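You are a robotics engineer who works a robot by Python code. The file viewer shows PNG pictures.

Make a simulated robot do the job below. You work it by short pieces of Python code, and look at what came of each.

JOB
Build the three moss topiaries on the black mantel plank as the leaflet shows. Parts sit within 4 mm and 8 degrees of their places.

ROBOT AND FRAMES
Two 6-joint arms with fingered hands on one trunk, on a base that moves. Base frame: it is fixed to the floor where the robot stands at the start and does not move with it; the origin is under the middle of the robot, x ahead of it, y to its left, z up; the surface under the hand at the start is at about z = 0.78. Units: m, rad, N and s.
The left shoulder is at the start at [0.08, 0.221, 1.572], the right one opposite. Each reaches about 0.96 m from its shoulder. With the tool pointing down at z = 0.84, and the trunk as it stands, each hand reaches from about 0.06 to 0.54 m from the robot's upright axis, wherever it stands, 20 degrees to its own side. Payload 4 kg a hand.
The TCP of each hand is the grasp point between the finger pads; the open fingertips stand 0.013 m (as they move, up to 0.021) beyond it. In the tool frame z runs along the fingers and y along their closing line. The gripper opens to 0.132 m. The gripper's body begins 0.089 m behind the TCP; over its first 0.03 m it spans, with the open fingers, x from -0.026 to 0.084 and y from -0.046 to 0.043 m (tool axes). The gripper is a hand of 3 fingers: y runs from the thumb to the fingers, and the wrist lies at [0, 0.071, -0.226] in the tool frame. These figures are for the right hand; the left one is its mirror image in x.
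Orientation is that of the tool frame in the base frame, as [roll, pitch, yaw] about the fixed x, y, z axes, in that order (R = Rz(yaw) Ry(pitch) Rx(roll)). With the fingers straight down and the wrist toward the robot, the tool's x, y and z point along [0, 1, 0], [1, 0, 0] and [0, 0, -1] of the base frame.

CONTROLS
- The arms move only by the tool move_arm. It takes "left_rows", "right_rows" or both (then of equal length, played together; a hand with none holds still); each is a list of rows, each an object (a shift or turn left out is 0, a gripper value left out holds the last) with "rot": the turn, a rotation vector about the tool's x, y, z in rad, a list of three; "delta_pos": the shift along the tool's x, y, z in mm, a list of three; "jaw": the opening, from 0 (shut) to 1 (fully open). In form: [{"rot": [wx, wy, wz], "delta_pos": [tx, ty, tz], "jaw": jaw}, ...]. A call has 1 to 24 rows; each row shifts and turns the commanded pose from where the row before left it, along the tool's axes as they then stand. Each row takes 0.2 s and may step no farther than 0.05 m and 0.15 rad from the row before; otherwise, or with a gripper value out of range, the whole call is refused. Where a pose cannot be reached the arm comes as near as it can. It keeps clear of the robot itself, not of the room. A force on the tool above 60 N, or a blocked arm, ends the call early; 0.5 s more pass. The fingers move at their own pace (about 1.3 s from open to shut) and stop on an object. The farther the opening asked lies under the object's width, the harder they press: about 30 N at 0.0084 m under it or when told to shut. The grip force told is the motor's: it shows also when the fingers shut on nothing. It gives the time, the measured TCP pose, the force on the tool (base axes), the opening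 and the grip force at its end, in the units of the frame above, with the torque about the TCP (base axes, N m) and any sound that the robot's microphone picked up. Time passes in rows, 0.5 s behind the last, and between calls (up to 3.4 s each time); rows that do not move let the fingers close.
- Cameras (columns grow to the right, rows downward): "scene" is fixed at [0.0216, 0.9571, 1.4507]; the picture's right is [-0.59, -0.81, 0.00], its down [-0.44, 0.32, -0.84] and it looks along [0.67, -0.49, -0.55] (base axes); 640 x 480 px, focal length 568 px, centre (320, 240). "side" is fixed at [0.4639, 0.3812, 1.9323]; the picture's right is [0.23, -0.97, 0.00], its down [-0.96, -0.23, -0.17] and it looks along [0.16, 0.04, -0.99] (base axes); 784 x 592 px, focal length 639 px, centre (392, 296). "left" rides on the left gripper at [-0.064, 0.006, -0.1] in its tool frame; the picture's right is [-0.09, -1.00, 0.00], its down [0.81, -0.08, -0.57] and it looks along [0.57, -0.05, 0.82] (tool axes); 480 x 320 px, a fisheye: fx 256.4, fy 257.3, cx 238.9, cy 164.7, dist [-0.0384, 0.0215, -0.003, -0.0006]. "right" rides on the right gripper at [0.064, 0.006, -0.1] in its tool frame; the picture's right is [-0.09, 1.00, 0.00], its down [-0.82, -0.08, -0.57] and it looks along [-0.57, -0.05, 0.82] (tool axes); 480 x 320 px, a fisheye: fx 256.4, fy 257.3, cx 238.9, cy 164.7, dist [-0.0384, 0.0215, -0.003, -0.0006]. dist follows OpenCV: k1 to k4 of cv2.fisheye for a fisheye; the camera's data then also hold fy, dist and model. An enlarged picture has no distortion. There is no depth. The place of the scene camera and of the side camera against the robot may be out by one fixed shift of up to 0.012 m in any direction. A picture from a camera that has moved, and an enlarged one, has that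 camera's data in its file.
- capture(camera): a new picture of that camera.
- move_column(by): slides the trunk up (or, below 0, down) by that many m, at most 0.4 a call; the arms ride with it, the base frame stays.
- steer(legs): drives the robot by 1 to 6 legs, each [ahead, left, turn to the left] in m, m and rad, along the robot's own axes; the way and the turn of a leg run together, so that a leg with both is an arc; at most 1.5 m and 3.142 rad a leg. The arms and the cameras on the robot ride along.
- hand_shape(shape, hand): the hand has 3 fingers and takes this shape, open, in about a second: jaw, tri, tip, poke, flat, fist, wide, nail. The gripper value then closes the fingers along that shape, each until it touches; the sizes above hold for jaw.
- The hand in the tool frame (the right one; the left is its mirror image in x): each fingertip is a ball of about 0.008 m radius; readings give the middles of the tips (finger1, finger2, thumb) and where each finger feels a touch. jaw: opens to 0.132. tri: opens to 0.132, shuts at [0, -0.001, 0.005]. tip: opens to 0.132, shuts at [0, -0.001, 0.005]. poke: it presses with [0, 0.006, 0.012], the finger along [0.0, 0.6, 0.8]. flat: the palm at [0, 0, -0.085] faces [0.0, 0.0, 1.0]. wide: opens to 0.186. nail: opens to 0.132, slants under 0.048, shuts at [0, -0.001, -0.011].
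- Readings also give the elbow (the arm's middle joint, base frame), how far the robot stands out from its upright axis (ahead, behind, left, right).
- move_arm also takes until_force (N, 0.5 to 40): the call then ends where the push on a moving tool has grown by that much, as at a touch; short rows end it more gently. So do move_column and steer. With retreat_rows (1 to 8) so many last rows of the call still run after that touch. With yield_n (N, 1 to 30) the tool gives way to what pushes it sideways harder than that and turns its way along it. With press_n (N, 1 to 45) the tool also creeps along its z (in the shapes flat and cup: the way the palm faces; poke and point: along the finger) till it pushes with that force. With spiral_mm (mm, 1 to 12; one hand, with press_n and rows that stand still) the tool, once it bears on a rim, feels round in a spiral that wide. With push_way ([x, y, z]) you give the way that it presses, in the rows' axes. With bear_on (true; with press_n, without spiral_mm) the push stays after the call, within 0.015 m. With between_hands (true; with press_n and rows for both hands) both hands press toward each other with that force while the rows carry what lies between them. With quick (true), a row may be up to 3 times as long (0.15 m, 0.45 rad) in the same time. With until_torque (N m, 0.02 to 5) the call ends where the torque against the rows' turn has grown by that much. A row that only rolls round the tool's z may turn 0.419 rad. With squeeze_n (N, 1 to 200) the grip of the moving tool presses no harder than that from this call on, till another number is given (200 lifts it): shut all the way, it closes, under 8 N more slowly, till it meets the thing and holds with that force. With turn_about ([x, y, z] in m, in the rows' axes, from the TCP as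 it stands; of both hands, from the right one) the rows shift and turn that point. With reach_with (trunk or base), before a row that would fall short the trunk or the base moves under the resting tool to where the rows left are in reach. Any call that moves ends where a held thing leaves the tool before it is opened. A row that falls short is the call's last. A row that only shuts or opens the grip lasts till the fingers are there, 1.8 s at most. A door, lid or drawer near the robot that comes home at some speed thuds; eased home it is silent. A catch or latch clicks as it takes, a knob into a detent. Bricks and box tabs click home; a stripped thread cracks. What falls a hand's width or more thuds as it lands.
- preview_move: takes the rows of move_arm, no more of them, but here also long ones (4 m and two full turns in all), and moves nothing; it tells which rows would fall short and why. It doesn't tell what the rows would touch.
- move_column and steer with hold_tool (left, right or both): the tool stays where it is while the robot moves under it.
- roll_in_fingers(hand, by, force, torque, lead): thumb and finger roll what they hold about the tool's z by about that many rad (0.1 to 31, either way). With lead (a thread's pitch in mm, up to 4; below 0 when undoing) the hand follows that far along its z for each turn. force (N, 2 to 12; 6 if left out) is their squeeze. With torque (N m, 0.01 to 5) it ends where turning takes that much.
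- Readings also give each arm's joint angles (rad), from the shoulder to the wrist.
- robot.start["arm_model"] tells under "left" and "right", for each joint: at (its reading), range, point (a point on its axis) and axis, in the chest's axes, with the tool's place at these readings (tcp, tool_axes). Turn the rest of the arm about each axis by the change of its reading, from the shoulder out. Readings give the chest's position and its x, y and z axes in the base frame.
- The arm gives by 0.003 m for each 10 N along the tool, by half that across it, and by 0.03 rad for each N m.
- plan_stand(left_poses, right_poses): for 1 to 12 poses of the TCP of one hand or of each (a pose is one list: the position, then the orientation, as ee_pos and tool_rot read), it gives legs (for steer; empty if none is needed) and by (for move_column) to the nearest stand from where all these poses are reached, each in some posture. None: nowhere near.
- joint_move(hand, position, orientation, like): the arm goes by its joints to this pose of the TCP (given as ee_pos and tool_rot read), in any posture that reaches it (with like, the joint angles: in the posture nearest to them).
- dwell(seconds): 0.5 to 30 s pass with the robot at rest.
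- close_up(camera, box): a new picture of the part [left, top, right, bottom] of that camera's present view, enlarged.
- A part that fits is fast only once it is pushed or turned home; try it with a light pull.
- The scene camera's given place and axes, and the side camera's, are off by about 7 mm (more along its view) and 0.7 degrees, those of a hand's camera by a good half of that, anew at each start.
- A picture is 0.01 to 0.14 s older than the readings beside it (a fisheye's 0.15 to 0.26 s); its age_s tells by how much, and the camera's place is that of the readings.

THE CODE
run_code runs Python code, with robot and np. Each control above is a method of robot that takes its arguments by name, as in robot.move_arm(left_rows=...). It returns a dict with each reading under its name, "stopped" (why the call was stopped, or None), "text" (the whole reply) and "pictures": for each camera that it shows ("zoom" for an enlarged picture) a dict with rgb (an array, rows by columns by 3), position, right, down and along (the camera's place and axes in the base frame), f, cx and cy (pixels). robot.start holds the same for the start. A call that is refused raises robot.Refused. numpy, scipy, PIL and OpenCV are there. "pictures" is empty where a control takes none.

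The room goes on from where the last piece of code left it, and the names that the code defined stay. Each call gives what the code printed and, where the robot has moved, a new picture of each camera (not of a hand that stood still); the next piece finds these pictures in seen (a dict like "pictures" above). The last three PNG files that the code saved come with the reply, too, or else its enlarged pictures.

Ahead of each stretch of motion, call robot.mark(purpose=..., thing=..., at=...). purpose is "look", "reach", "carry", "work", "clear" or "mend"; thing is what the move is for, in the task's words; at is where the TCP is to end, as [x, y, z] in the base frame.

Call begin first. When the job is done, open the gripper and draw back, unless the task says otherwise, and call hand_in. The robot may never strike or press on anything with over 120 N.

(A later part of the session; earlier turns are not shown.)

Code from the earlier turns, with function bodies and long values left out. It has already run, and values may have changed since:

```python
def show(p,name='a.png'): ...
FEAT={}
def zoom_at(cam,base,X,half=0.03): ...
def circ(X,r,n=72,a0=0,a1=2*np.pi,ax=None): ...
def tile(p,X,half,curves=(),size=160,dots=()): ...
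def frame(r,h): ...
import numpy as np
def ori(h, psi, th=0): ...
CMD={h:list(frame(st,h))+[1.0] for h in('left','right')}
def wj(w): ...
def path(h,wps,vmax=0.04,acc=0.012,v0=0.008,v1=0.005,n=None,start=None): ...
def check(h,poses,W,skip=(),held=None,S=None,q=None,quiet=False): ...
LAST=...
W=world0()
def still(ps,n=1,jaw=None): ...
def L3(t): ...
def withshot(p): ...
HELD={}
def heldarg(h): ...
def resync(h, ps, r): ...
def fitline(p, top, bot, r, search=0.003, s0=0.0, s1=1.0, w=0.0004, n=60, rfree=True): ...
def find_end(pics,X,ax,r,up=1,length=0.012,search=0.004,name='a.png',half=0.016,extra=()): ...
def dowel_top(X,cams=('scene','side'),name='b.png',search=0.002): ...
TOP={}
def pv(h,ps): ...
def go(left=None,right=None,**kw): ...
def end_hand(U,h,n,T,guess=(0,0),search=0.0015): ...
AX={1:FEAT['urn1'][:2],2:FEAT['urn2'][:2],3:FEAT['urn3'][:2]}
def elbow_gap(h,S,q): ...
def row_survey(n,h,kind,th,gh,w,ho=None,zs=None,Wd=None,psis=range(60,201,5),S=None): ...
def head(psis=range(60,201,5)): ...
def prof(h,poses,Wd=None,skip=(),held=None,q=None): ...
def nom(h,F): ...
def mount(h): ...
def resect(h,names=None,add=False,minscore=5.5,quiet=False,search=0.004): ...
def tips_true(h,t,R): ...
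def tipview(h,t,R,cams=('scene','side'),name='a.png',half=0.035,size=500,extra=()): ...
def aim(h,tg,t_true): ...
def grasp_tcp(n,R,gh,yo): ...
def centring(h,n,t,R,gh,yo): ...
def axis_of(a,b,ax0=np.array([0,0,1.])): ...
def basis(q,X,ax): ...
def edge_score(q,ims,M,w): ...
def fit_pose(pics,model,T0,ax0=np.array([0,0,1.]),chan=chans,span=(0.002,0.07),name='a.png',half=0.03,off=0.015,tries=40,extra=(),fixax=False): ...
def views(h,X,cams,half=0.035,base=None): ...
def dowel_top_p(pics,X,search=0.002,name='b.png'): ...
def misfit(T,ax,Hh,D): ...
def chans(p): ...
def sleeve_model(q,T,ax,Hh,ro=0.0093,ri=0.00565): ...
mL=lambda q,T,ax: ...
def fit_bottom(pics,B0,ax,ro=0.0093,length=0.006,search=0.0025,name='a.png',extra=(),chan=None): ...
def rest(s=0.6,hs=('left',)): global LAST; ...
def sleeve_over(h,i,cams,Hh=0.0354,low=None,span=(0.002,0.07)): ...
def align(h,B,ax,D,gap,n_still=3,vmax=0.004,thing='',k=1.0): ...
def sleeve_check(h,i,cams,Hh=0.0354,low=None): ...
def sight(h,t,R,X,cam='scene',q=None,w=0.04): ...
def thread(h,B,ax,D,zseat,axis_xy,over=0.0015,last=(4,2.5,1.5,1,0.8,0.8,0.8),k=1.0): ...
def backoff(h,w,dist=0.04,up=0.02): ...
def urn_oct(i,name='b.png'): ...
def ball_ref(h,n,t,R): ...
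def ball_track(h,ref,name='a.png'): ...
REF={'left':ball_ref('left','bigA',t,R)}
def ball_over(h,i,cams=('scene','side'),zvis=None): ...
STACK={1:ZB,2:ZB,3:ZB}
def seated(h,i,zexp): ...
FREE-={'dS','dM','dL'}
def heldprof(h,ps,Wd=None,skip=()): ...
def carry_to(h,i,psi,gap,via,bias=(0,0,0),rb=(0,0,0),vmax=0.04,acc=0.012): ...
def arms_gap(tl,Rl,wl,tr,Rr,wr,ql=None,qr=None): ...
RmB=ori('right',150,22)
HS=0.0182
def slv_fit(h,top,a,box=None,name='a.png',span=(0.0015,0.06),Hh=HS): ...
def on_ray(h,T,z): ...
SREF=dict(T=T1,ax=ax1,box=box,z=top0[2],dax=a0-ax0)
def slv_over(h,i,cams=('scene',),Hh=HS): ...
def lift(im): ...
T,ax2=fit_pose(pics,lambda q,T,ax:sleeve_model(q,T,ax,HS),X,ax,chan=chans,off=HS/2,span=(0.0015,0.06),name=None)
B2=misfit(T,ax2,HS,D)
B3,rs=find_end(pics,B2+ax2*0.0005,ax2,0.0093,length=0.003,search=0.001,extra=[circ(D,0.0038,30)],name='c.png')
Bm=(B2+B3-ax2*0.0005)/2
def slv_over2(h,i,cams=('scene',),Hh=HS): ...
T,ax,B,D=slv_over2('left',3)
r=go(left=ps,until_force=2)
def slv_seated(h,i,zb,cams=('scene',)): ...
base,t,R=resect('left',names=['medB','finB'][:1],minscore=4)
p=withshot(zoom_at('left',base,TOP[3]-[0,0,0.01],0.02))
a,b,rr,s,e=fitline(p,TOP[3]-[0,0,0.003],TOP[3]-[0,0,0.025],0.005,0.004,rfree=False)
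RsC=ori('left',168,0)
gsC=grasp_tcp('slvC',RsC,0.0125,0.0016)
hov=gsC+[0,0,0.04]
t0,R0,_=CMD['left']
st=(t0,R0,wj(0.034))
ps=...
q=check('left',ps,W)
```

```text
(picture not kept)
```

```python
robot.mark(purpose='clear',thing='short sleeve on the right topiary',at=L3(ps[0][0])); r=go(left=ps[:1]); HELD.pop('left')
robot.mark(purpose='reach',thing='short sleeve',at=L3(hov)); r=go(left=still(ps[1:],3))
base,t,R=resect('left'); d=centring('left','slvC',t,R,0.0125,0.0016)
for i in(2,3): TOP[i]=dowel_top(TOP[i],name=None,search=0.004)
show(np.hstack([tile(p,np.r_[AX[3],0.96],0.07,[],500) for p in views('left',np.r_[AX[3],0.96],('scene','side'),0.07)]),'a.png')
```

```text
t=247.9 stopped=None
 left pos [0.6029 0.1901 0.9692] err [ 1.7  2.1 -0.4] mm rot [-0.34 -0.13  0.37] deg F [0.4, 0.7, 0.0] w 0.0345 gf 0.1 {'left_mean force': [0.19, 0.06, 0.32], 'right_mean force': [-0.02, 0.04, 0.0], "left joints allow a turn about the tool's z of": [1.047, -0.175]}
  last joint ways [0, 0, 0, 0, 0, 0] q read - q cmd (mrad) [  3. -11.  13.   1.   6.   3.]
t=252.2 stopped=None
 left pos [0.5619 0.5129 0.8419] err [ 0.6  0.9 -3.4] mm rot [-0.15 -0.18  0.24] deg F [-0.8, -0.5, 0.0] w 0.0325 gf 0.1 {'left_mean force': [0.29, 0.07, -0.17], 'right_mean force': [0.18, -0.25, 0.34], "left joints allow a turn about the tool's z of": [1.571, -0.175]}
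  last joint ways [1, 1, -1, 1, 1, -1] q read - q cmd (mrad) [ 6. -8. -7.  7. 18. -7.]
left resect ['slvC'] cost 0.7 tcp [0.5615 0.5134 0.8407] vs read [-0.4  0.5 -1.2] vs cmd [ 0.1  1.3 -4.6] [-0.21 -0.17  0.21]
to go (across, along closing, up) mm [  1.3   0.  -35.4]
dowel top [0.5961 0.307  1.0698] miss [0.17 0.17]
dowel top [0.6021 0.1908 1.0219] miss [0.09 0.09]
at 252 s; pictures: scene, left, side, a.png
```

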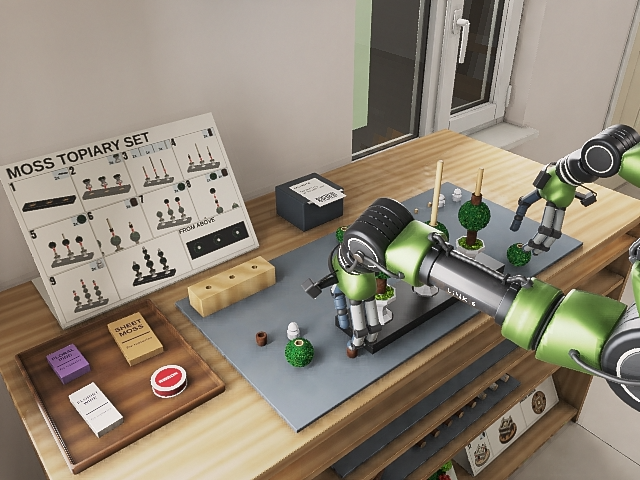

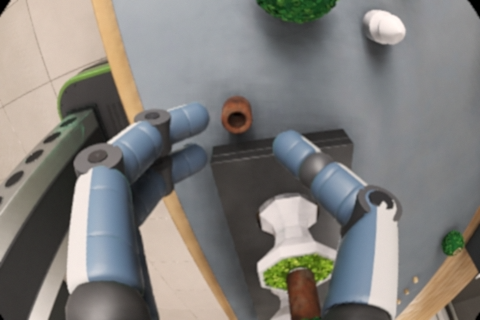

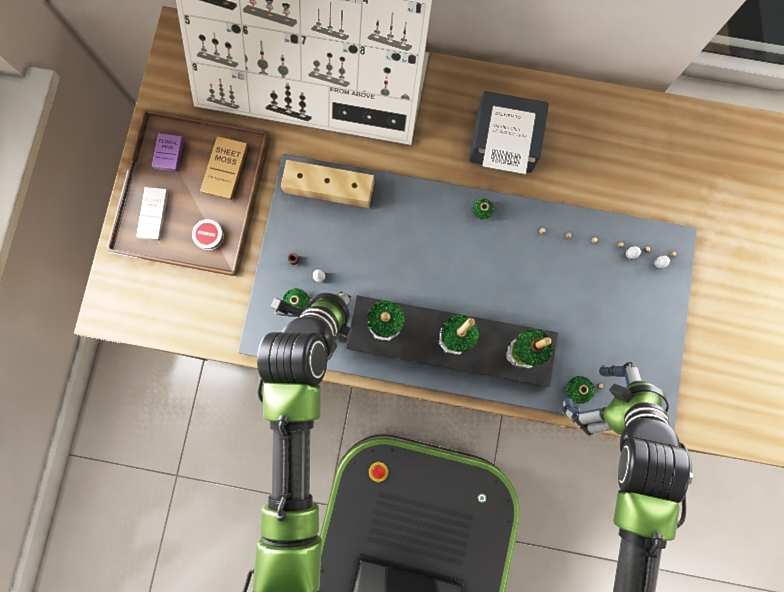

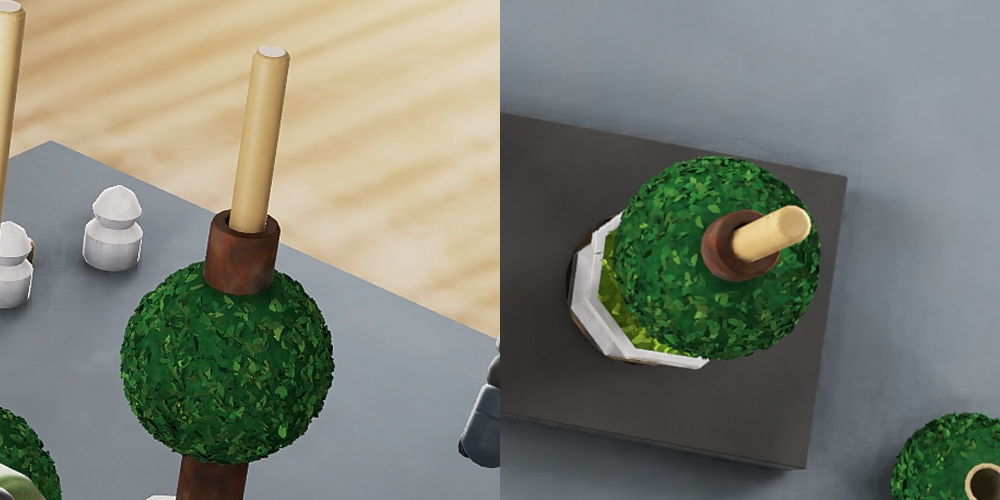

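```python
gsC=grasp_tcp('slvC',RsC,0.011,0.0016); tm=t*[1,1,0]+[0,0,0.5*(t[2]+frame(LAST,'left')[0][2])]; tg=aim('left',gsC,tm)
ps=path('left',[(tg,RsC)],vmax=0.012,acc=0.004,v0=0.005,v1=0.002)
robot.mark(purpose='reach',thing='short sleeve',at=L3(gsC)); r=go(left=still(ps,3))
def slv_grab(h,n,tol=0.002):
    global SREF
    base,t,R=resect(h); d=centring(h,n,t,R,0.0115,0.0016)
    if np.linalg.norm(d[:2])>tol or abs(d[2])>0.0035: print('NOT CENTRED'); return
    top0=R.T@(FEAT[n]-t); a0=R.T@[0,0,1.]; print('map',top0,a0)
    T0,ax0,p0,box=slv_fit(h,top0,a0,name=None); print('fit',T0,ax0)
    t0,R0,_=CMD[h]; r=go(**{h:[(t0,R0,0.0)]},squeeze_n=4); FREE.discard(n)
    T1,ax1,p1,box=slv_fit(h,T0,ax0,box,name='a.png',span=(0.002,0.1)); a=a0+(ax1-ax0)
    HELD[h]=dict(n=n,top=on_ray(h,T1,top0[2]),ax=a/np.linalg.norm(a),th=0); print(HELD[h]); SREF=dict(T=T1,ax=ax1,box=box,z=top0[2],dax=a0-ax0)
slv_grab('left','slvC')
```

```text
t=253.9 stopped=None
 left pos [0.5593 0.5128 0.8041] err [-1.9  2.1 -3.7] mm rot [-0.15 -0.18  0.24] deg F [0.2, -0.5, 0.2] w 0.0325 gf 0.0 {'left_mean force': [0.04, -0.46, 0.06], 'right_mean force': [0.14, 0.01, -0.07], "left joints allow a turn about the tool's z of": [1.745, -0.175]}
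  last joint ways [-1, 1, -1, 1, 1, -1] q read - q cmd (mrad) [  5. -11.   5.   6.  10.  -1.]
left resect ['slvC'] cost 1.2 tcp [0.5601 0.5119 0.8046] vs read [ 0.8 -0.9  0.5] vs cmd [-1.   1.2 -3.2] [-0.13 -0.14  0.39]
to go (across, along closing, up) mm [-0.4 -1.1 -0.3]
map [-0.0004  0.0005 -0.0017] [ 0.0018 -0.0028 -1.    ]
fits [(np.float64(6.6), [0.6, 0.1, 0.6, 0.0, 0.6]), (np.float64(6.6), [0.6, 0.1, 0.6, 0.0, 0.6]), (np.float64(6.6), [0.6, 0.1, 0.6, 0.0, 0.6])]
fit [ 0.0001  0.0006 -0.0011] [-0.0166 -0.0017 -0.9999]
t=255.4 stopped=None
 left pos [0.5593 0.5128 0.8041] err [-1.9  2.1 -3.7] mm rot [-0.15 -0.18  0.24] deg F [0.0, 0.3, 0.2] w 0.0114 gf 4.4 {'left_mean force': [-0.1, -0.05, -0.01], 'left_touch': [[-0.0064, 0.0066, 0.005], [0.0058, 0.0066, 0.005], [-0.0001, -0.0081, 0.0046]], 'right_mean force': [0.02, -0.09, 0.09], "left joints allow a turn about the tool's z of": [1.745, -0.175]}
  last joint ways [0, 0, 0, 0, 0, 0] q read - q cmd (mrad) [  5. -11.   5.   6.  10.  -2.]
fits [(np.float64(5.8), [0.3, -0.1, 0.1, -0.3, 0.6]), (np.float64(5.8), [0.3, -0.1, 0.0, -0.4, 0.6]), (np.float64(5.8), [0.3, -0.1, 0.1, -0.3, 0.6])]
{'n': 'slvC', 'top': array([-0.0002,  0.0004, -0.0017]), 'ax': array([-0.0185, -0.0142, -0.9997]), 'th': 0}
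at 255 s; pictures: scene, left, side, a.png
```

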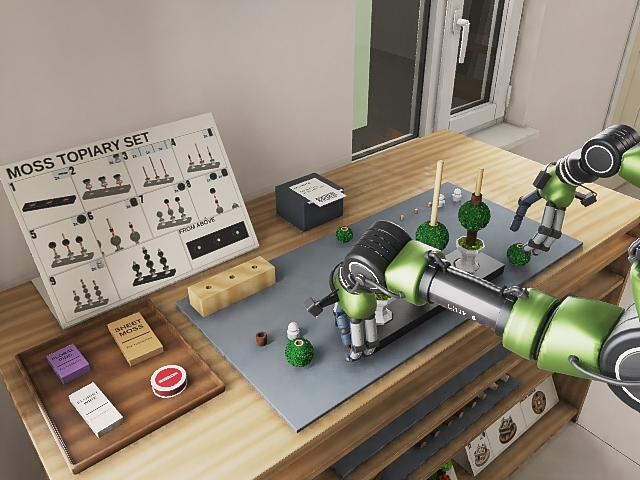

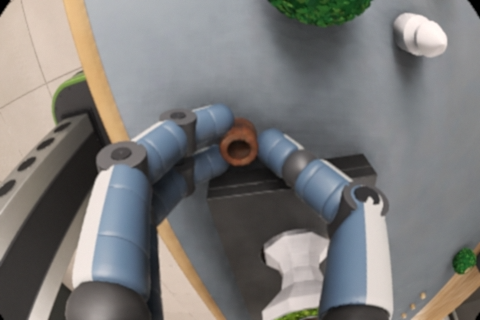

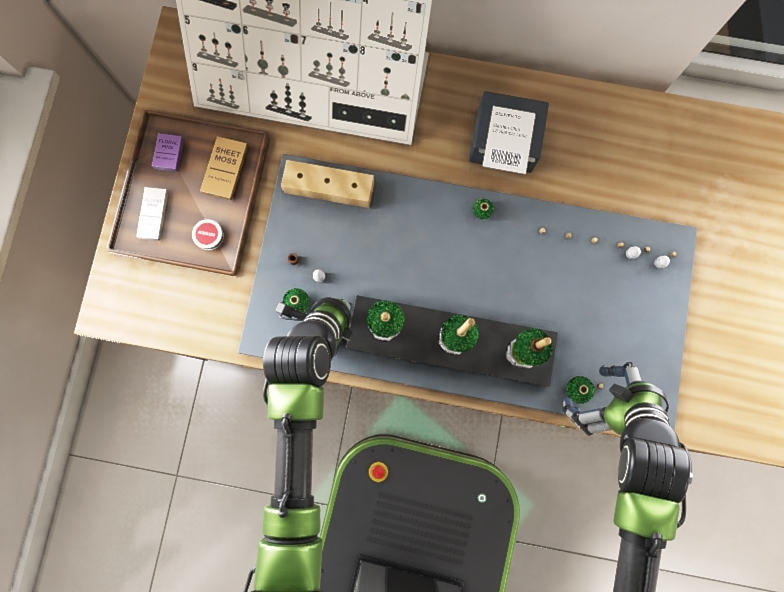

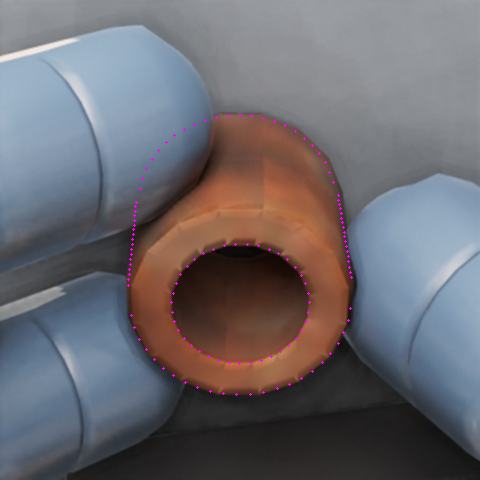

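```python
CMD['left'][0][2]-=0.0035
t0,R0,_=CMD['left']
ps,t1,R1=carry_to('left',2,128,0.007,[(t0+[0,0.004,0.14],R0,0.06),(np.r_[0.565,0.45,1.085],ori('left',140,0),0.07),(lambda t:t+[0,0,0.02],'end',0.02)],bias=(-1.5,0,-0.5),rb=(0.3,0,0))
print(len(ps)); c1=prof('left',ps,held=heldarg('left')); c2=heldprof('left',ps); q=check('left',ps,W,held=heldarg('left'),skip=('slvC',))
if c1.min()>0.007 and c2.min()>0.005:
    robot.mark(purpose='carry',thing='short sleeve',at=L3(t1)); r=go(left=still(ps,4))
    T,ax,B,D=slv_over2('left',2)
```

```text
15
7:plank 19 35:bigA 37 39 44 56:dS 75 95 78:dL 51 27 26 18 12
held 10:mat 22:plank 49 53:bigA 46 50 62:dS 77 94 94:dL 62 33 22 13 5
left n=15 ikerr 0.0000 margin 0.12(J6@10) dq 0.13 clear 6mm plank@0 held 6mm dL@14 q [-0.3   0.16  0.    2.29  0.38 -1.81  2.74]
t=259.3 stopped=None
 left pos [0.5977 0.3064 1.0954] err [ 3.  -0.2  2.6] mm rot [-0.38 -0.03  0.41] deg F [0.1, -1.4, 0.3] w 0.0116 gf 3.8 {'left_mean force': [-0.14, -0.14, 0.0], 'left_touch': [[-0.0066, 0.0072, 0.0047], [0.0069, 0.0067, 0.0044], [0.0005, -0.0083, 0.004]], 'right_mean force': [-0.05, -0.1, 0.09], "left joints allow a turn about the tool's z of": [0.524, -0.349]}
  last joint ways [-1, -1, -1, -1, 1, -1] q read - q cmd (mrad) [-1. -0. 14. -0. -1. 11.]
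left resect [] cost 0.0 tcp [0.5969 0.3068 1.0953] vs read [-0.8  0.4 -0.1] vs cmd [2.2 0.2 2.5] [-0.43 -0.13  0.39]
pose top [0.5959 0.3071 1.097 ] tilt deg [-3.31 -0.12] scores [np.float64(1.4), np.float64(4.9)] alts [(np.float64(-6.3), [-0.0, -0.0, -0.0, -0.1, -0.1])]
in tool [ 0.0006  0.0008 -0.0017] [ 0.0278  0.0168 -0.9995]
bottom minus dowel top mm [0.81 0.08 9.01] tilt [-3.31 -0.12]
end [0.5967 0.3063 1.079 ] miss [0.06 0.06] score [np.float64(4.4), np.float64(5.7)]
direct [ 0.62 -0.78  8.71]
 shaft scene 0.15 0.15 [ 0.76  0.66 -0.  ] 7.7
 shaft left 0.06 -0.08 [ 0.71 -0.71  0.  ] 10.8
at 259 s; pictures: scene, left, side, a.png
```

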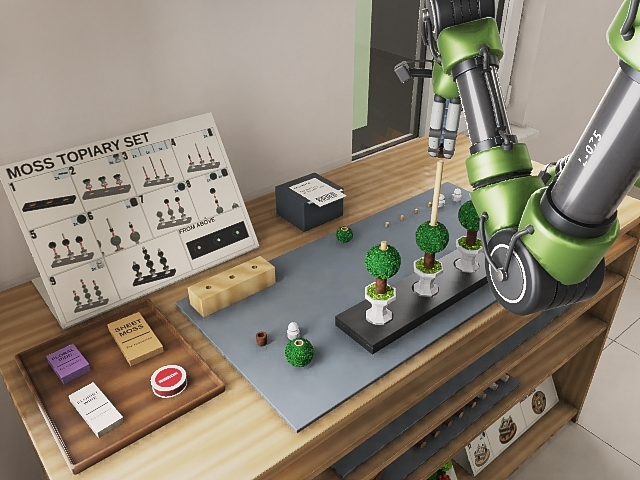

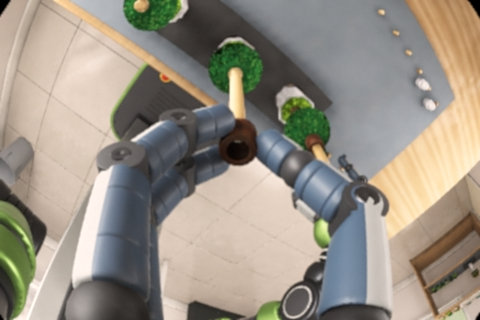

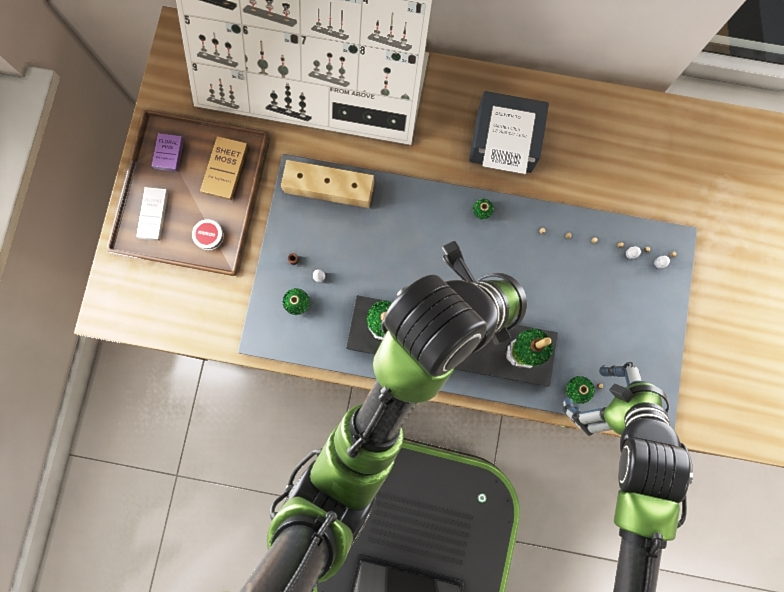

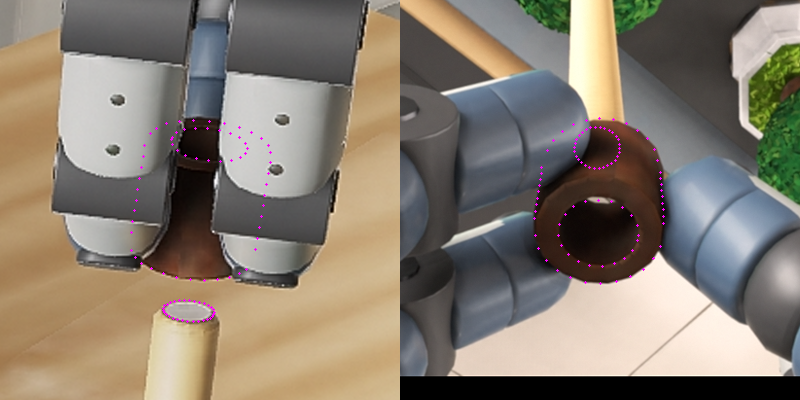

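```python
ps=thread('left',B,ax,D,0.9755,D[:2]+[0.0018,-0.002],over=0.0,k=0,last=(4,3,2,1))
print(len(ps),np.round(np.diff([CMD['left'][0][2]]+[p[0][2] for p in ps])*1000,1),ps[-1][0]); c1=prof('left',ps,held=heldarg('left'))
robot.mark(purpose='carry',thing='short sleeve',at=L3(ps[-1][0])); r=go(left=ps,until_force=2); resync('left',ps,r)
slv_seated('left',2,0.9755)
```

```text
24 [-2.5 -2.5 -2.5 -1.3 -1.3 -1.5 -2.  -3.  -5.  -6.5 -6.5 -6.5 -6.5 -6.5 -6.5 -6.5 -6.5 -6.5 -6.5 -6.5 -4.  -3.  -2.  -1. ] [0.5948 0.306  0.9897]
9:dL 7 5 4 4 3 2 1 1 1 1 1 1 1 1 2 2 2 2 2 2 2 2 2
t=265.2 stopped=None
 left pos [0.5962 0.3087 0.9918] err [1.4 2.7 2.1] mm rot [-0.38 -0.03  0.3 ] deg F [0.4, -0.4, -0.4] w 0.0116 gf 3.9 {'left_touch': [[-0.0072, 0.007, 0.0048], [0.0067, 0.0072, 0.005], [-0.0007, -0.0079, 0.0041]], "left joints allow a turn about the tool's z of": [0.873, -0.349]}
  last joint ways [0, -1, -1, -1, 1, -1] q read - q cmd (mrad) [ 3. -4. 18.  4. -5.  7.]
left resect [] cost 0.0 tcp [0.5961 0.3086 0.9921] vs read [-0.1 -0.1  0.3] vs cmd [1.3 2.6 2.4] [-0.39 -0.09  0.28]
sleeve top [0.5951 0.3088 0.9937] minus expected [-1.3  1.8  0. ] [-1.2  1.9 -0.3]
at 265 s; pictures: scene, left, side, a.png
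```

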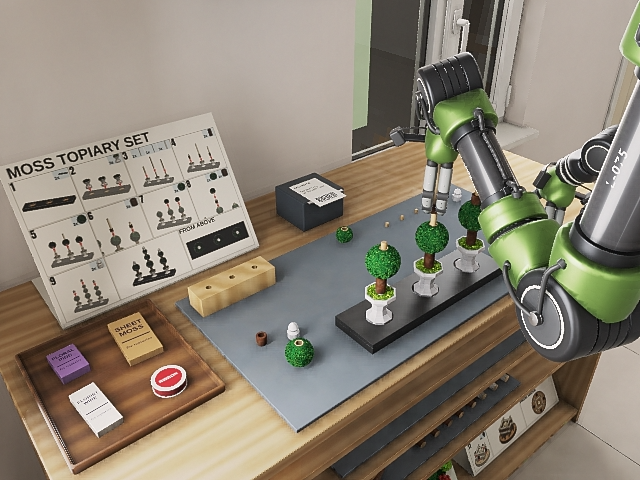

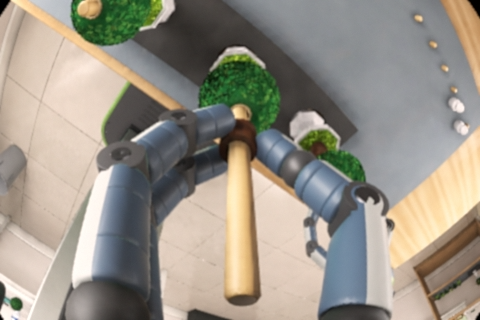

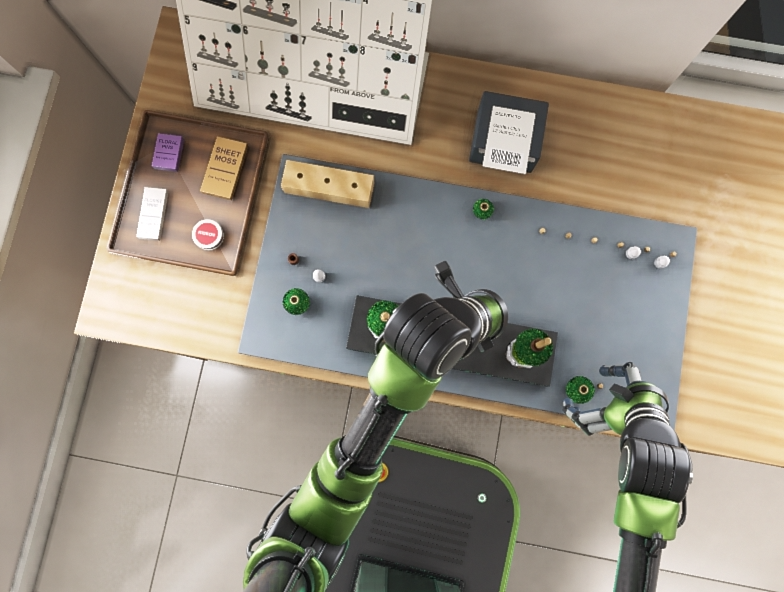

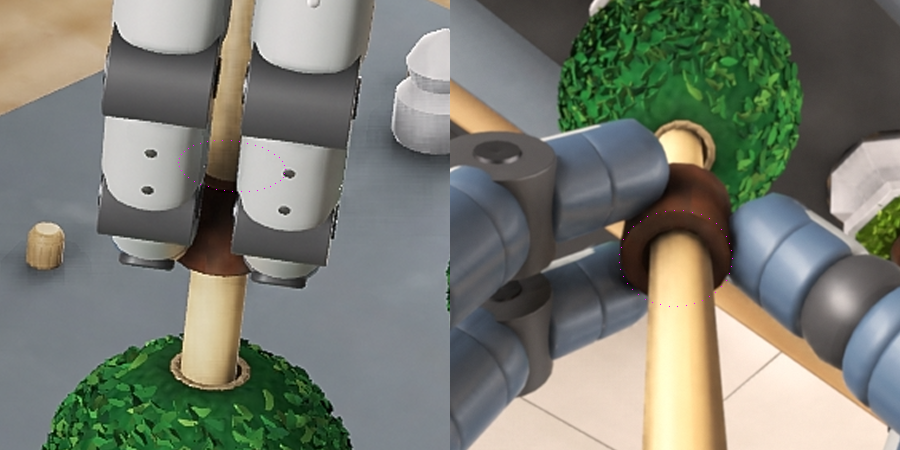

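```python
t0,R0,_=CMD['left']; st=(t0,R0,wj(0.034))
robot.mark(purpose='clear',thing='short sleeve on the middle topiary',at=L3(t0)); r=go(left=[st])
HELD['left']['top']=HELD['left']['top']+[0,0,0.024]; slv_seated('left',2,0.9516); HELD.pop('left')
W['slvC']=np.r_[AX[2],0.9516]; STACK[2]=0.9698
head(); row_survey('medA','left','pick',0,0.021,0.062); row_survey('medA','left','put',0,0.021,0.062,2,0.9698)
print(r['text'][-300:])
```

```text
t=266.4 stopped=None
 left pos [0.5964 0.3085 0.992 ] err [1.6 2.5 2.3] mm rot [-0.38 -0.03  0.3 ] deg F [0.5, 1.0, -0.5] w 0.0342 gf 0.0 {'left_mean force': [-0.09, -0.02, -0.11], 'right_mean force': [0.19, 0.11, -0.06], "left joints allow a turn about the tool's z of": [0.873, -0.349]}
  last joint ways [0, 0, 0, 0, 0, 0] q read - q cmd (mrad) [ 3. -4. 19.  4. -5.  7.]
left resect [] cost 0.0 tcp [0.5964 0.3084 0.9923] vs read [-0.  -0.1  0.3] vs cmd [1.5 2.4 2.6] [-0.41 -0.15  0.29]
sleeve top [0.596  0.3086 0.9699] minus expected [-0.4  1.5  0.1] [-0.4  1.7 -0.1]
                  60  65  70  75  80  85  90  95 100 105 110 115 120 125 130 135 140 145 150 155 160 165 170 175 180 185 190 195 200
medA  l pick   0  J6  J6  J6  J6  J6  J6  J6  35  32  28  24  20  17  13   9   6   3   1   0  -1   0   0   3   5   9  12  16  J7  J7
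medA  l put2   0  J6  J6  J6  J6  J6  J6  J6  J6  J6  J6  11  11  11  11  11  11  11  J7  J7  J7  J7  J7  J7  11  11  11  11  11  11
turn about the tool's z of: [0.873, -0.349]
trunk travel left (down, up): [-0.695, 0.145]
robot x, y, heading: [0.1375, 0.2427, -0.001]
stands out: [0.526, 0.29, 0.31, 0.296]
chest position: [0.1416, 0.2435, 1.4423]
chest axes: [[1.0, -0.0026, -0.0012], [0.0026, 1.0, 0.0002], [0.0012, -0.0002, 1.0]]
at 266 s; pictures: scene, left, side, a.png
```

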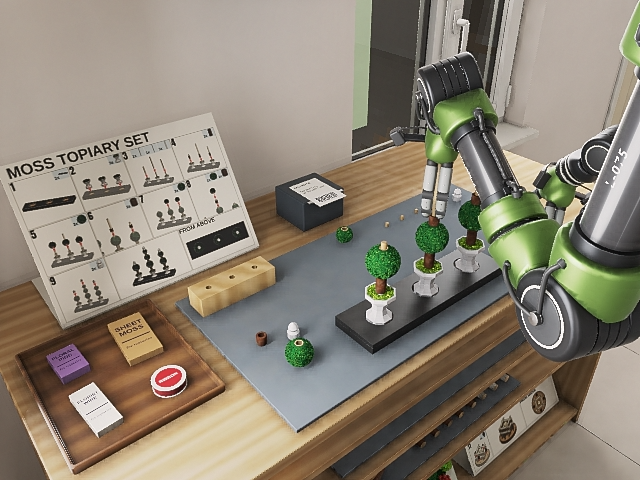

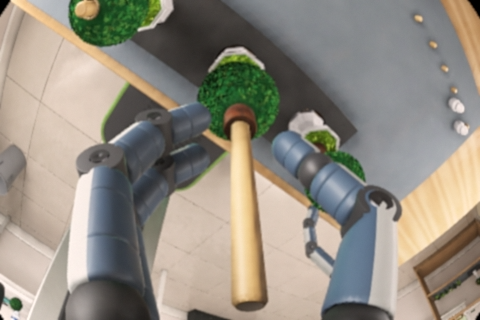

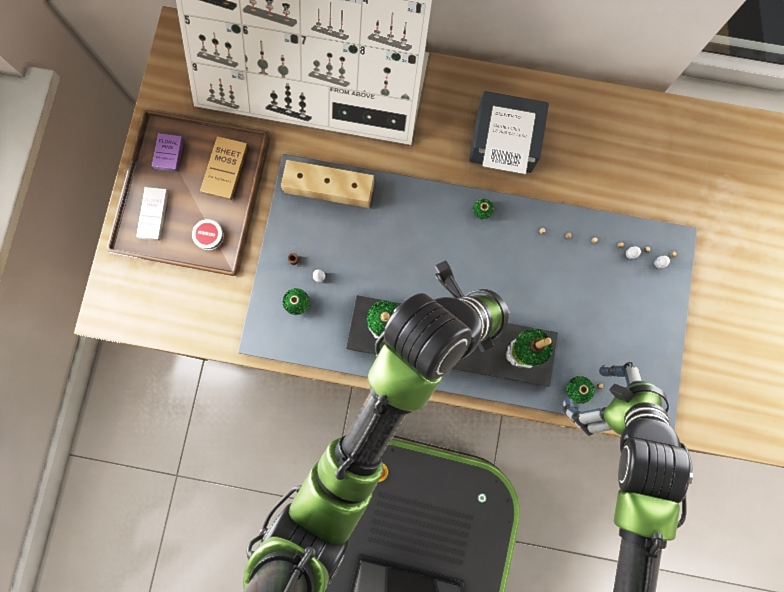

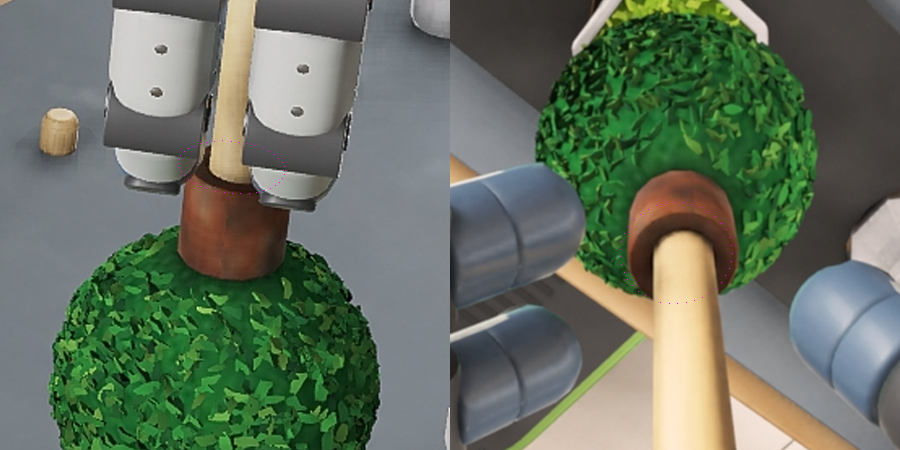

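```python
RmA=ori('left',112,0); gmA=grasp_tcp('medA',RmA,0.021,0.0005); hovA=gmA+[0,0,0.045]
t0,R0,_=CMD['left']
ps=path('left',[(t0+[0,0,0.122],R0,None,0.022),(np.r_[0.59,0.46,1.08],ori('left',120,0),wj(0.05),0.07),(hovA+[0,0,0.08],RmA,wj(0.064),0.06),(hovA,RmA)],vmax=0.04,acc=0.012)
print(len(ps)); c1=prof('left',ps); q=check('left',ps,W)
print([round(sight('left',hovA,RmA,X,q=q,w=0.064)[0]*1000) for X in(TOP[2],TOP[3],TOP[3]+[0,0,0.05],np.r_[AX[3],0.99])])
if c1.min()>0.007:
    robot.mark(purpose='reach',thing='medium moss ball',at=L3(hovA)); r=go(left=ps)
    for i in(2,3): TOP[i]=dowel_top(TOP[i],name=None,search=0.004)
    base,t,R=resect('right'); d=centring('right','medB',t,R,0.021,0.0005)
show(np.zeros((8,8,3)))
```

```text
17
12:dL 12 12 21 24 33 60 86 86:dS 71 66:bigA 66 73 76 53:medA 36 28
left n=17 ikerr 0.0000 margin 0.03(J6@8) dq 0.13 clear 12mm dL@0  q [ 0.5   0.06  0.    1.66  0.71 -1.76  1.58]
[69, 30, 34, 30]
t=270.2 stopped=None
 left pos [0.5973 0.5933 0.8601] err [-1.4  1.9  1.6] mm rot [-0.5  -0.08  0.32] deg F [0.5, -0.1, -0.8] w 0.0630 gf 0.1 {"left joints allow a turn about the tool's z of": [0.349, -1.396]}
  last joint ways [1, -1, -1, -1, 1, -1] q read - q cmd (mrad) [ 11. -11.  24.  10. -11.   4.]
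dowel top [0.5961 0.3065 1.0698] miss [0.17 0.17]
dowel top [0.6021 0.1908 1.0219] miss [0.09 0.09]
right resect ['medB'] cost 0.1 tcp [0.5644 0.0713 0.8518] vs read [ 0.5 -0.4  0.3] vs cmd [ 0.5 -0.9 -1.4] [-0.04  0.31  0.04]
to go (across, along closing, up) mm [ -0.6   0.7 -38.6]
at 270 s; pictures: scene, left, side, a.png
```

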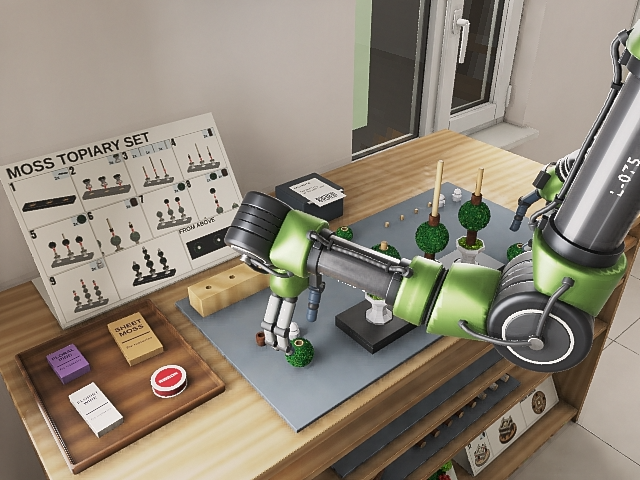

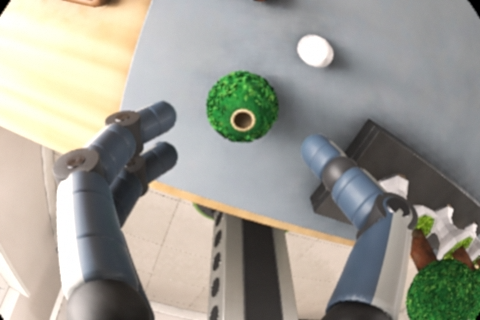

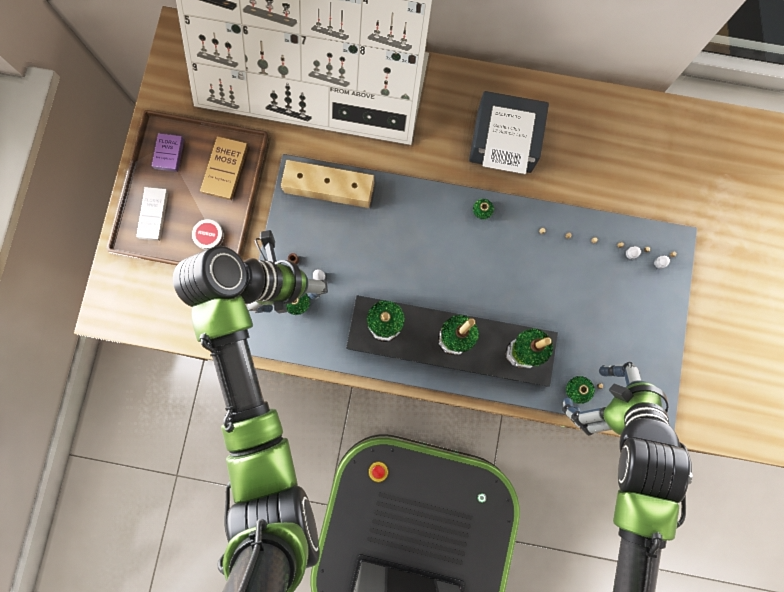

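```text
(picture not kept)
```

```python
def ball_grab(h,n,Rg,gh,th,t,dz=0.0,close=True):
    g=grasp_tcp(n,Rg,gh,0.0005); tg=aim(h,g,t)+[0,0,dz]
    ps=path(h,[(tg,Rg)],vmax=0.013,acc=0.005,v0=0.005,v1=0.003); c1=prof(h,ps,skip=(n,))
    assert c1.min()>0.002
    robot.mark(purpose='reach',thing={'med':'medium moss ball','sma':'small moss ball'}[n[:3]],at=L3(g)); r=go(**{h:still(ps,3)})
    base,t,R=resect(h); d=centring(h,n,t,R,gh,0.0005); REF[h]=ball_ref(h,n,t,R)
    if close and np.linalg.norm(d[:2])<0.0025 and abs(d[2])<0.003:
        t0,R0,_=CMD[h]; r=go(**{h:[(t0,R0,0.0)]},squeeze_n=5); FREE.discard(n)
        top,a=ball_track(h,REF[h]); HELD[h]=dict(n=n,top=top,ax=a,th=th); print(HELD[h])
    else: print('NOT CLOSED')
ball_grab('right','medB',RmB,0.021,22,t,dz=-0.0005)
```

```text
38:peg6 30 21:mat 13 8
t=271.9 stopped=None
 right pos [0.5652 0.0719 0.8136] err [ 1.8 -1.2 -0.4] mm rot [0.1  0.29 0.09] deg F [0.0, -0.1, 0.2] w 0.0651 gf 0.1 {'left_mean force': [-0.45, 0.29, -0.22], 'right_mean force': [0.29, -0.36, 0.33], "right joints allow a turn about the tool's z of": [1.92, -0.349]}
  last joint ways [0, 1, -1, -1, 1, 1] q read - q cmd (mrad) [  7.  -4.   5.  10.  -3. -12.]
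right resect ['medB'] cost 0.4 tcp [0.5651 0.0724 0.8128] vs read [-0.1  0.5 -0.8] vs cmd [ 1.7 -0.7 -1.2] [-0.03  0.32 -0.05]
to go (across, along closing, up) mm [0.8 1.  0.3]
ring in tool [-0.0069  0.0015 -0.0158] from map [-0.0072  0.0016 -0.0154] score 10.3
t=273.6 stopped=None
 right pos [0.5652 0.0719 0.8135] err [ 1.8 -1.2 -0.5] mm rot [0.   0.34 0.08] deg F [-0.1, 0.7, 0.8] w 0.0401 gf 5.0 {'left_mean force': [-0.09, -0.12, -0.19], 'right_mean force': [-0.02, -0.06, 0.21], 'right_touch': [[0.009, 0.0218, 0.0047], [-0.0094, 0.0229, 0.0048], [-0.0014, -0.0212, 0.0036]], "right joints allow a turn about the tool's z of": [1.92, -0.349]}
  last joint ways [0, 0, 0, 0, 0, 0] q read - q cmd (mrad) [  7.  -5.   6.   8.  -3. -12.]
track n=500 res 0.06px shift mm [-0.38 -0.1  -0.3 ] turn deg [ 0.82  0.16 -0.41] ring miss mm 0.01
{'n': 'medB', 'top': array([-0.0076,  0.0017, -0.0157]), 'ax': array([-0.3742,  0.0204, -0.9271]), 'th': 22}
at 274 s; pictures: scene, right, side, a.png
```

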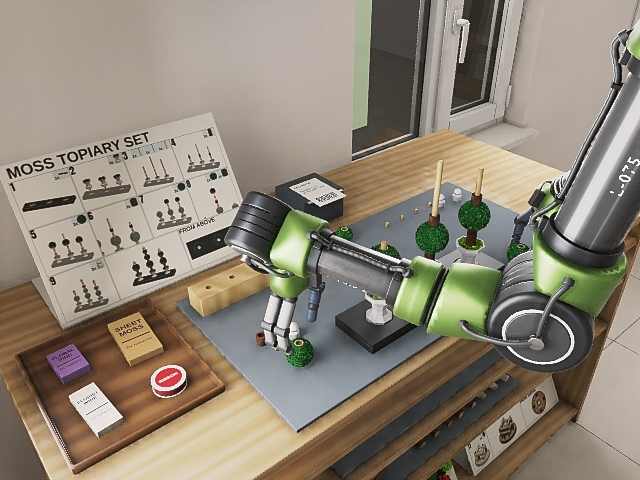

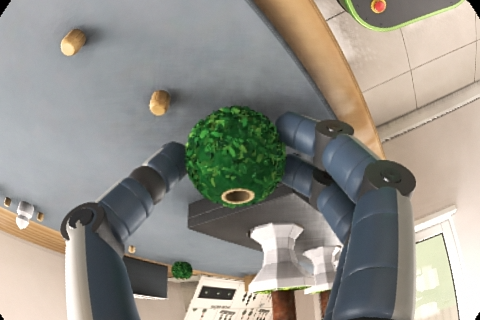

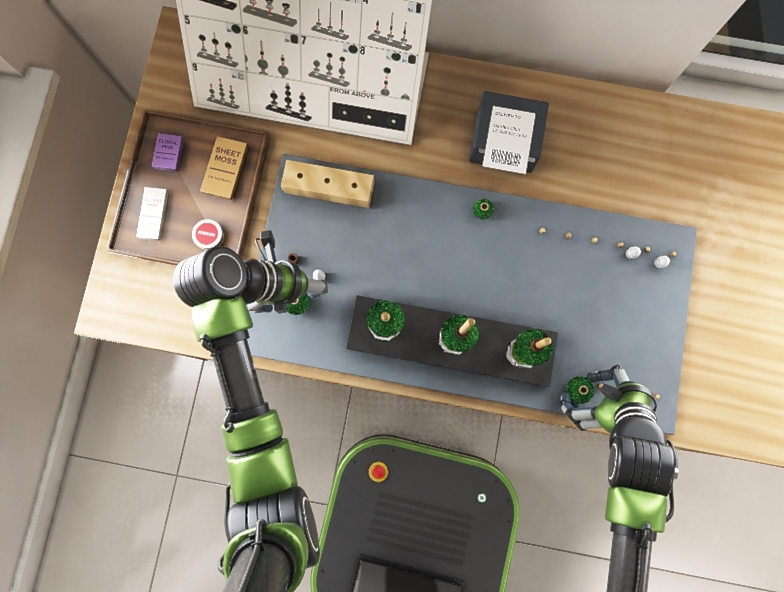

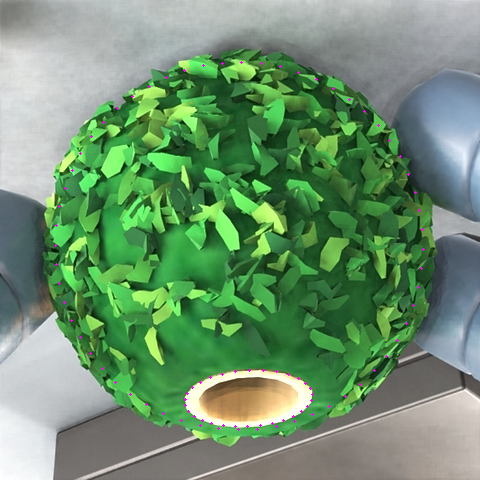

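```python
t0,R0,_=CMD['right']
ps,t1,R1=carry_to('right',3,145,0.008,[(t0+[0,0,0.12],R0,0.05),(lambda t:t+[-0.018,-0.06,0.016],'end',0.05),(lambda t:t+[0,0,0.012],'end',0.01)],bias=(0.3,1.4,2),rb=(0.05,-0.4,0))
print(len(ps),t1); c1=prof('right',ps,held=heldarg('right')); c2=heldprof('right',ps); check('right',ps,W,held=heldarg('right'),skip=('medB',))
if c1.min()>0.008 and c2[1:].min()>0.004:
    robot.mark(purpose='carry',thing='medium moss ball',at=L3(t1)); r=go(right=still(ps,4))
    X2,ax,B,D=ball_over('right',3)
```

```text
12 [0.6028 0.1904 1.0565]
19:peg6 37 66:plank 65:bigC 60 64 53:dM 48 46 39 33 28
held 9:mat 31 58:peg6 63:bigC 57 58 52:dM 42 31 20 13 6
right n=12 ikerr 0.0000 margin 0.14(J4@7) dq 0.14 clear 17mm dM@11 held 7mm dM@11 q [-0.45 -0.01  0.    2.31 -0.42 -1.63 -2.11]
t=276.9 stopped=None
 right pos [0.6042 0.1877 1.0558] err [ 1.4 -2.7 -0.7] mm rot [-0.04  0.17  0.21] deg F [-0.3, 0.0, 0.3] w 0.0400 gf 4.9 {'left_mean force': [-0.05, 0.3, -0.13], 'right_mean force': [-0.08, 0.15, -0.21], 'right_touch': [[0.0084, 0.0224, 0.0052], [-0.009, 0.0237, 0.0049], [-0.0011, -0.0221, 0.0035]], "right joints allow a turn about the tool's z of": [0.524, -0.873]}
  last joint ways [-1, -1, -1, -1, 1, 1] q read - q cmd (mrad) [  8.  -9.  14.   7.  -2. -11.]
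track n=499 res 0.12px shift mm [-0.47  0.08 -0.6 ] turn deg [ 1.63  0.36 -0.61] ring miss mm 0.01
right resect ['small'] cost 0.4 tcp [0.6044 0.188  1.0554] vs read [ 0.2  0.3 -0.4] vs cmd [ 1.6 -2.4 -1. ] [-0.09  0.13  0.25]
shaft offset in hand picture mm 0.24 0.4 score 9.8
  scene ring vs hand estimate [0.1  1.15] score 5.4
  side ring vs hand estimate [-0.07  0.35] score 8.8
top [0.6038 0.1901 1.0731] vs hand [ 0.04  0.23 -0.12]
bottom minus dowel top mm [ 2.34 -1.18  9.17] tilt [-0.84  0.67]
at 277 s; pictures: scene, right, side, a.png
```

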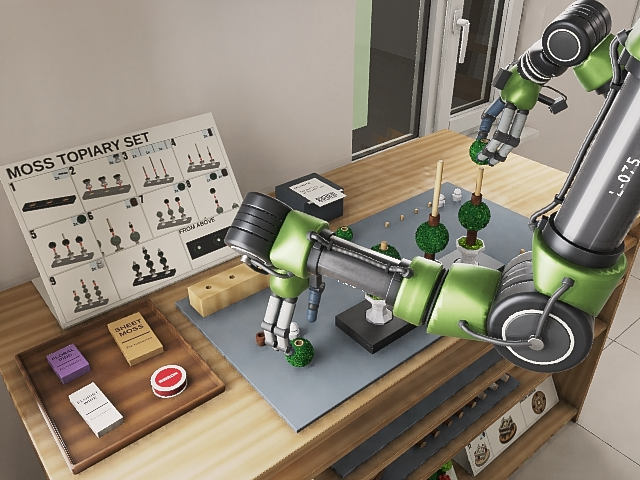

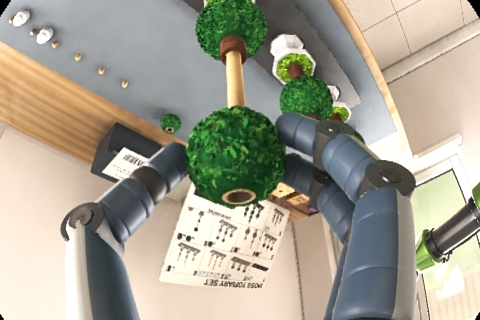

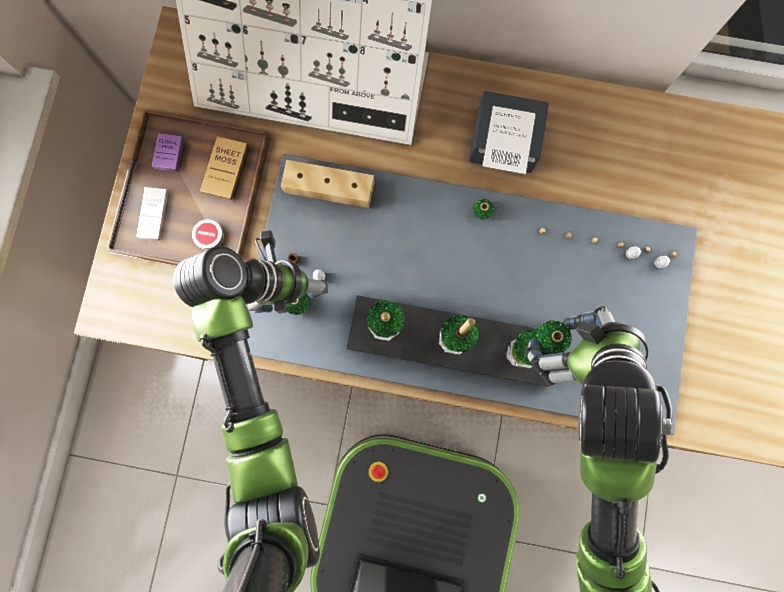

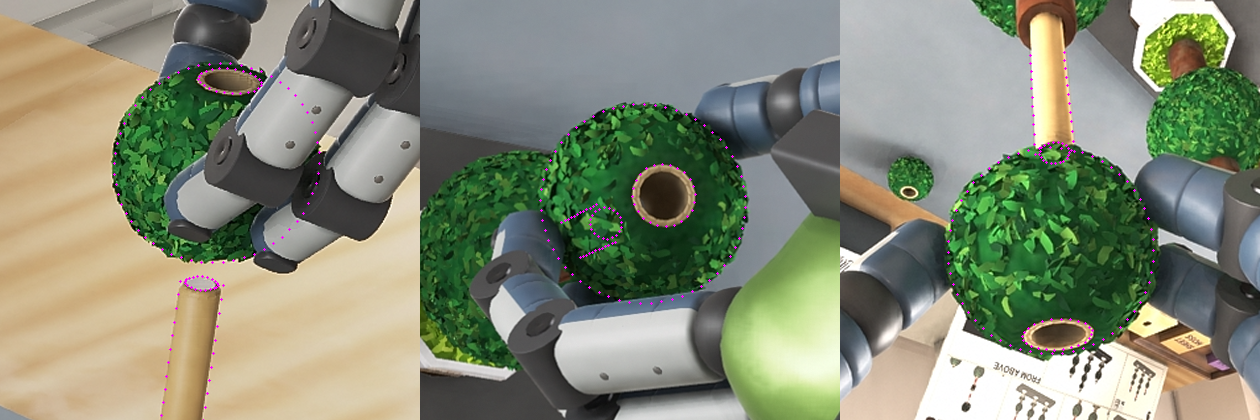

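```python
r=align('right',B,ax,D,0.003,thing='medium moss ball',k=0)
X2,ax,B,D=ball_over('right',3)
```

```text
t=278.2 stopped=None
 right pos [0.6022 0.1892 1.0495] err [ 1.7 -2.4 -0.8] mm rot [-0.04  0.17  0.21] deg F [0.2, 0.2, 0.1] w 0.0400 gf 5.2 {'left_mean force': [-0.12, 0.31, -0.23], 'right_mean force': [0.1, -0.06, -0.05], 'right_touch': [[0.0089, 0.0219, 0.0048], [-0.0094, 0.0229, 0.0047], [-0.0009, -0.0217, 0.003]], "right joints allow a turn about the tool's z of": [0.524, -0.873]}
  last joint ways [-1, -1, -1, 0, 1, 1] q read - q cmd (mrad) [  8.  -4.  11.   7.  -2. -12.]
track n=499 res 0.12px shift mm [-0.48  0.08 -0.6 ] turn deg [ 1.63  0.36 -0.62] ring miss mm 0.01
right resect ['small'] cost 0.1 tcp [0.6026 0.1893 1.0492] vs read [ 0.4  0.1 -0.3] vs cmd [ 2.1 -2.4 -1.1] [-0.09  0.21  0.26]
shaft offset in hand picture mm 0.07 0.27 score 9.9
  scene ring vs hand estimate [-0.61  1.03] score 5.6
  side ring vs hand estimate [-0.46  0.05] score 8.8
top [0.6016 0.1912 1.067 ] vs hand [-0.26 -0.04  0.03]
bottom minus dowel top mm [ 0.07 -0.1   3.11] tilt [-0.76  0.68]
at 278 s; pictures: scene, right, side, a.png
```

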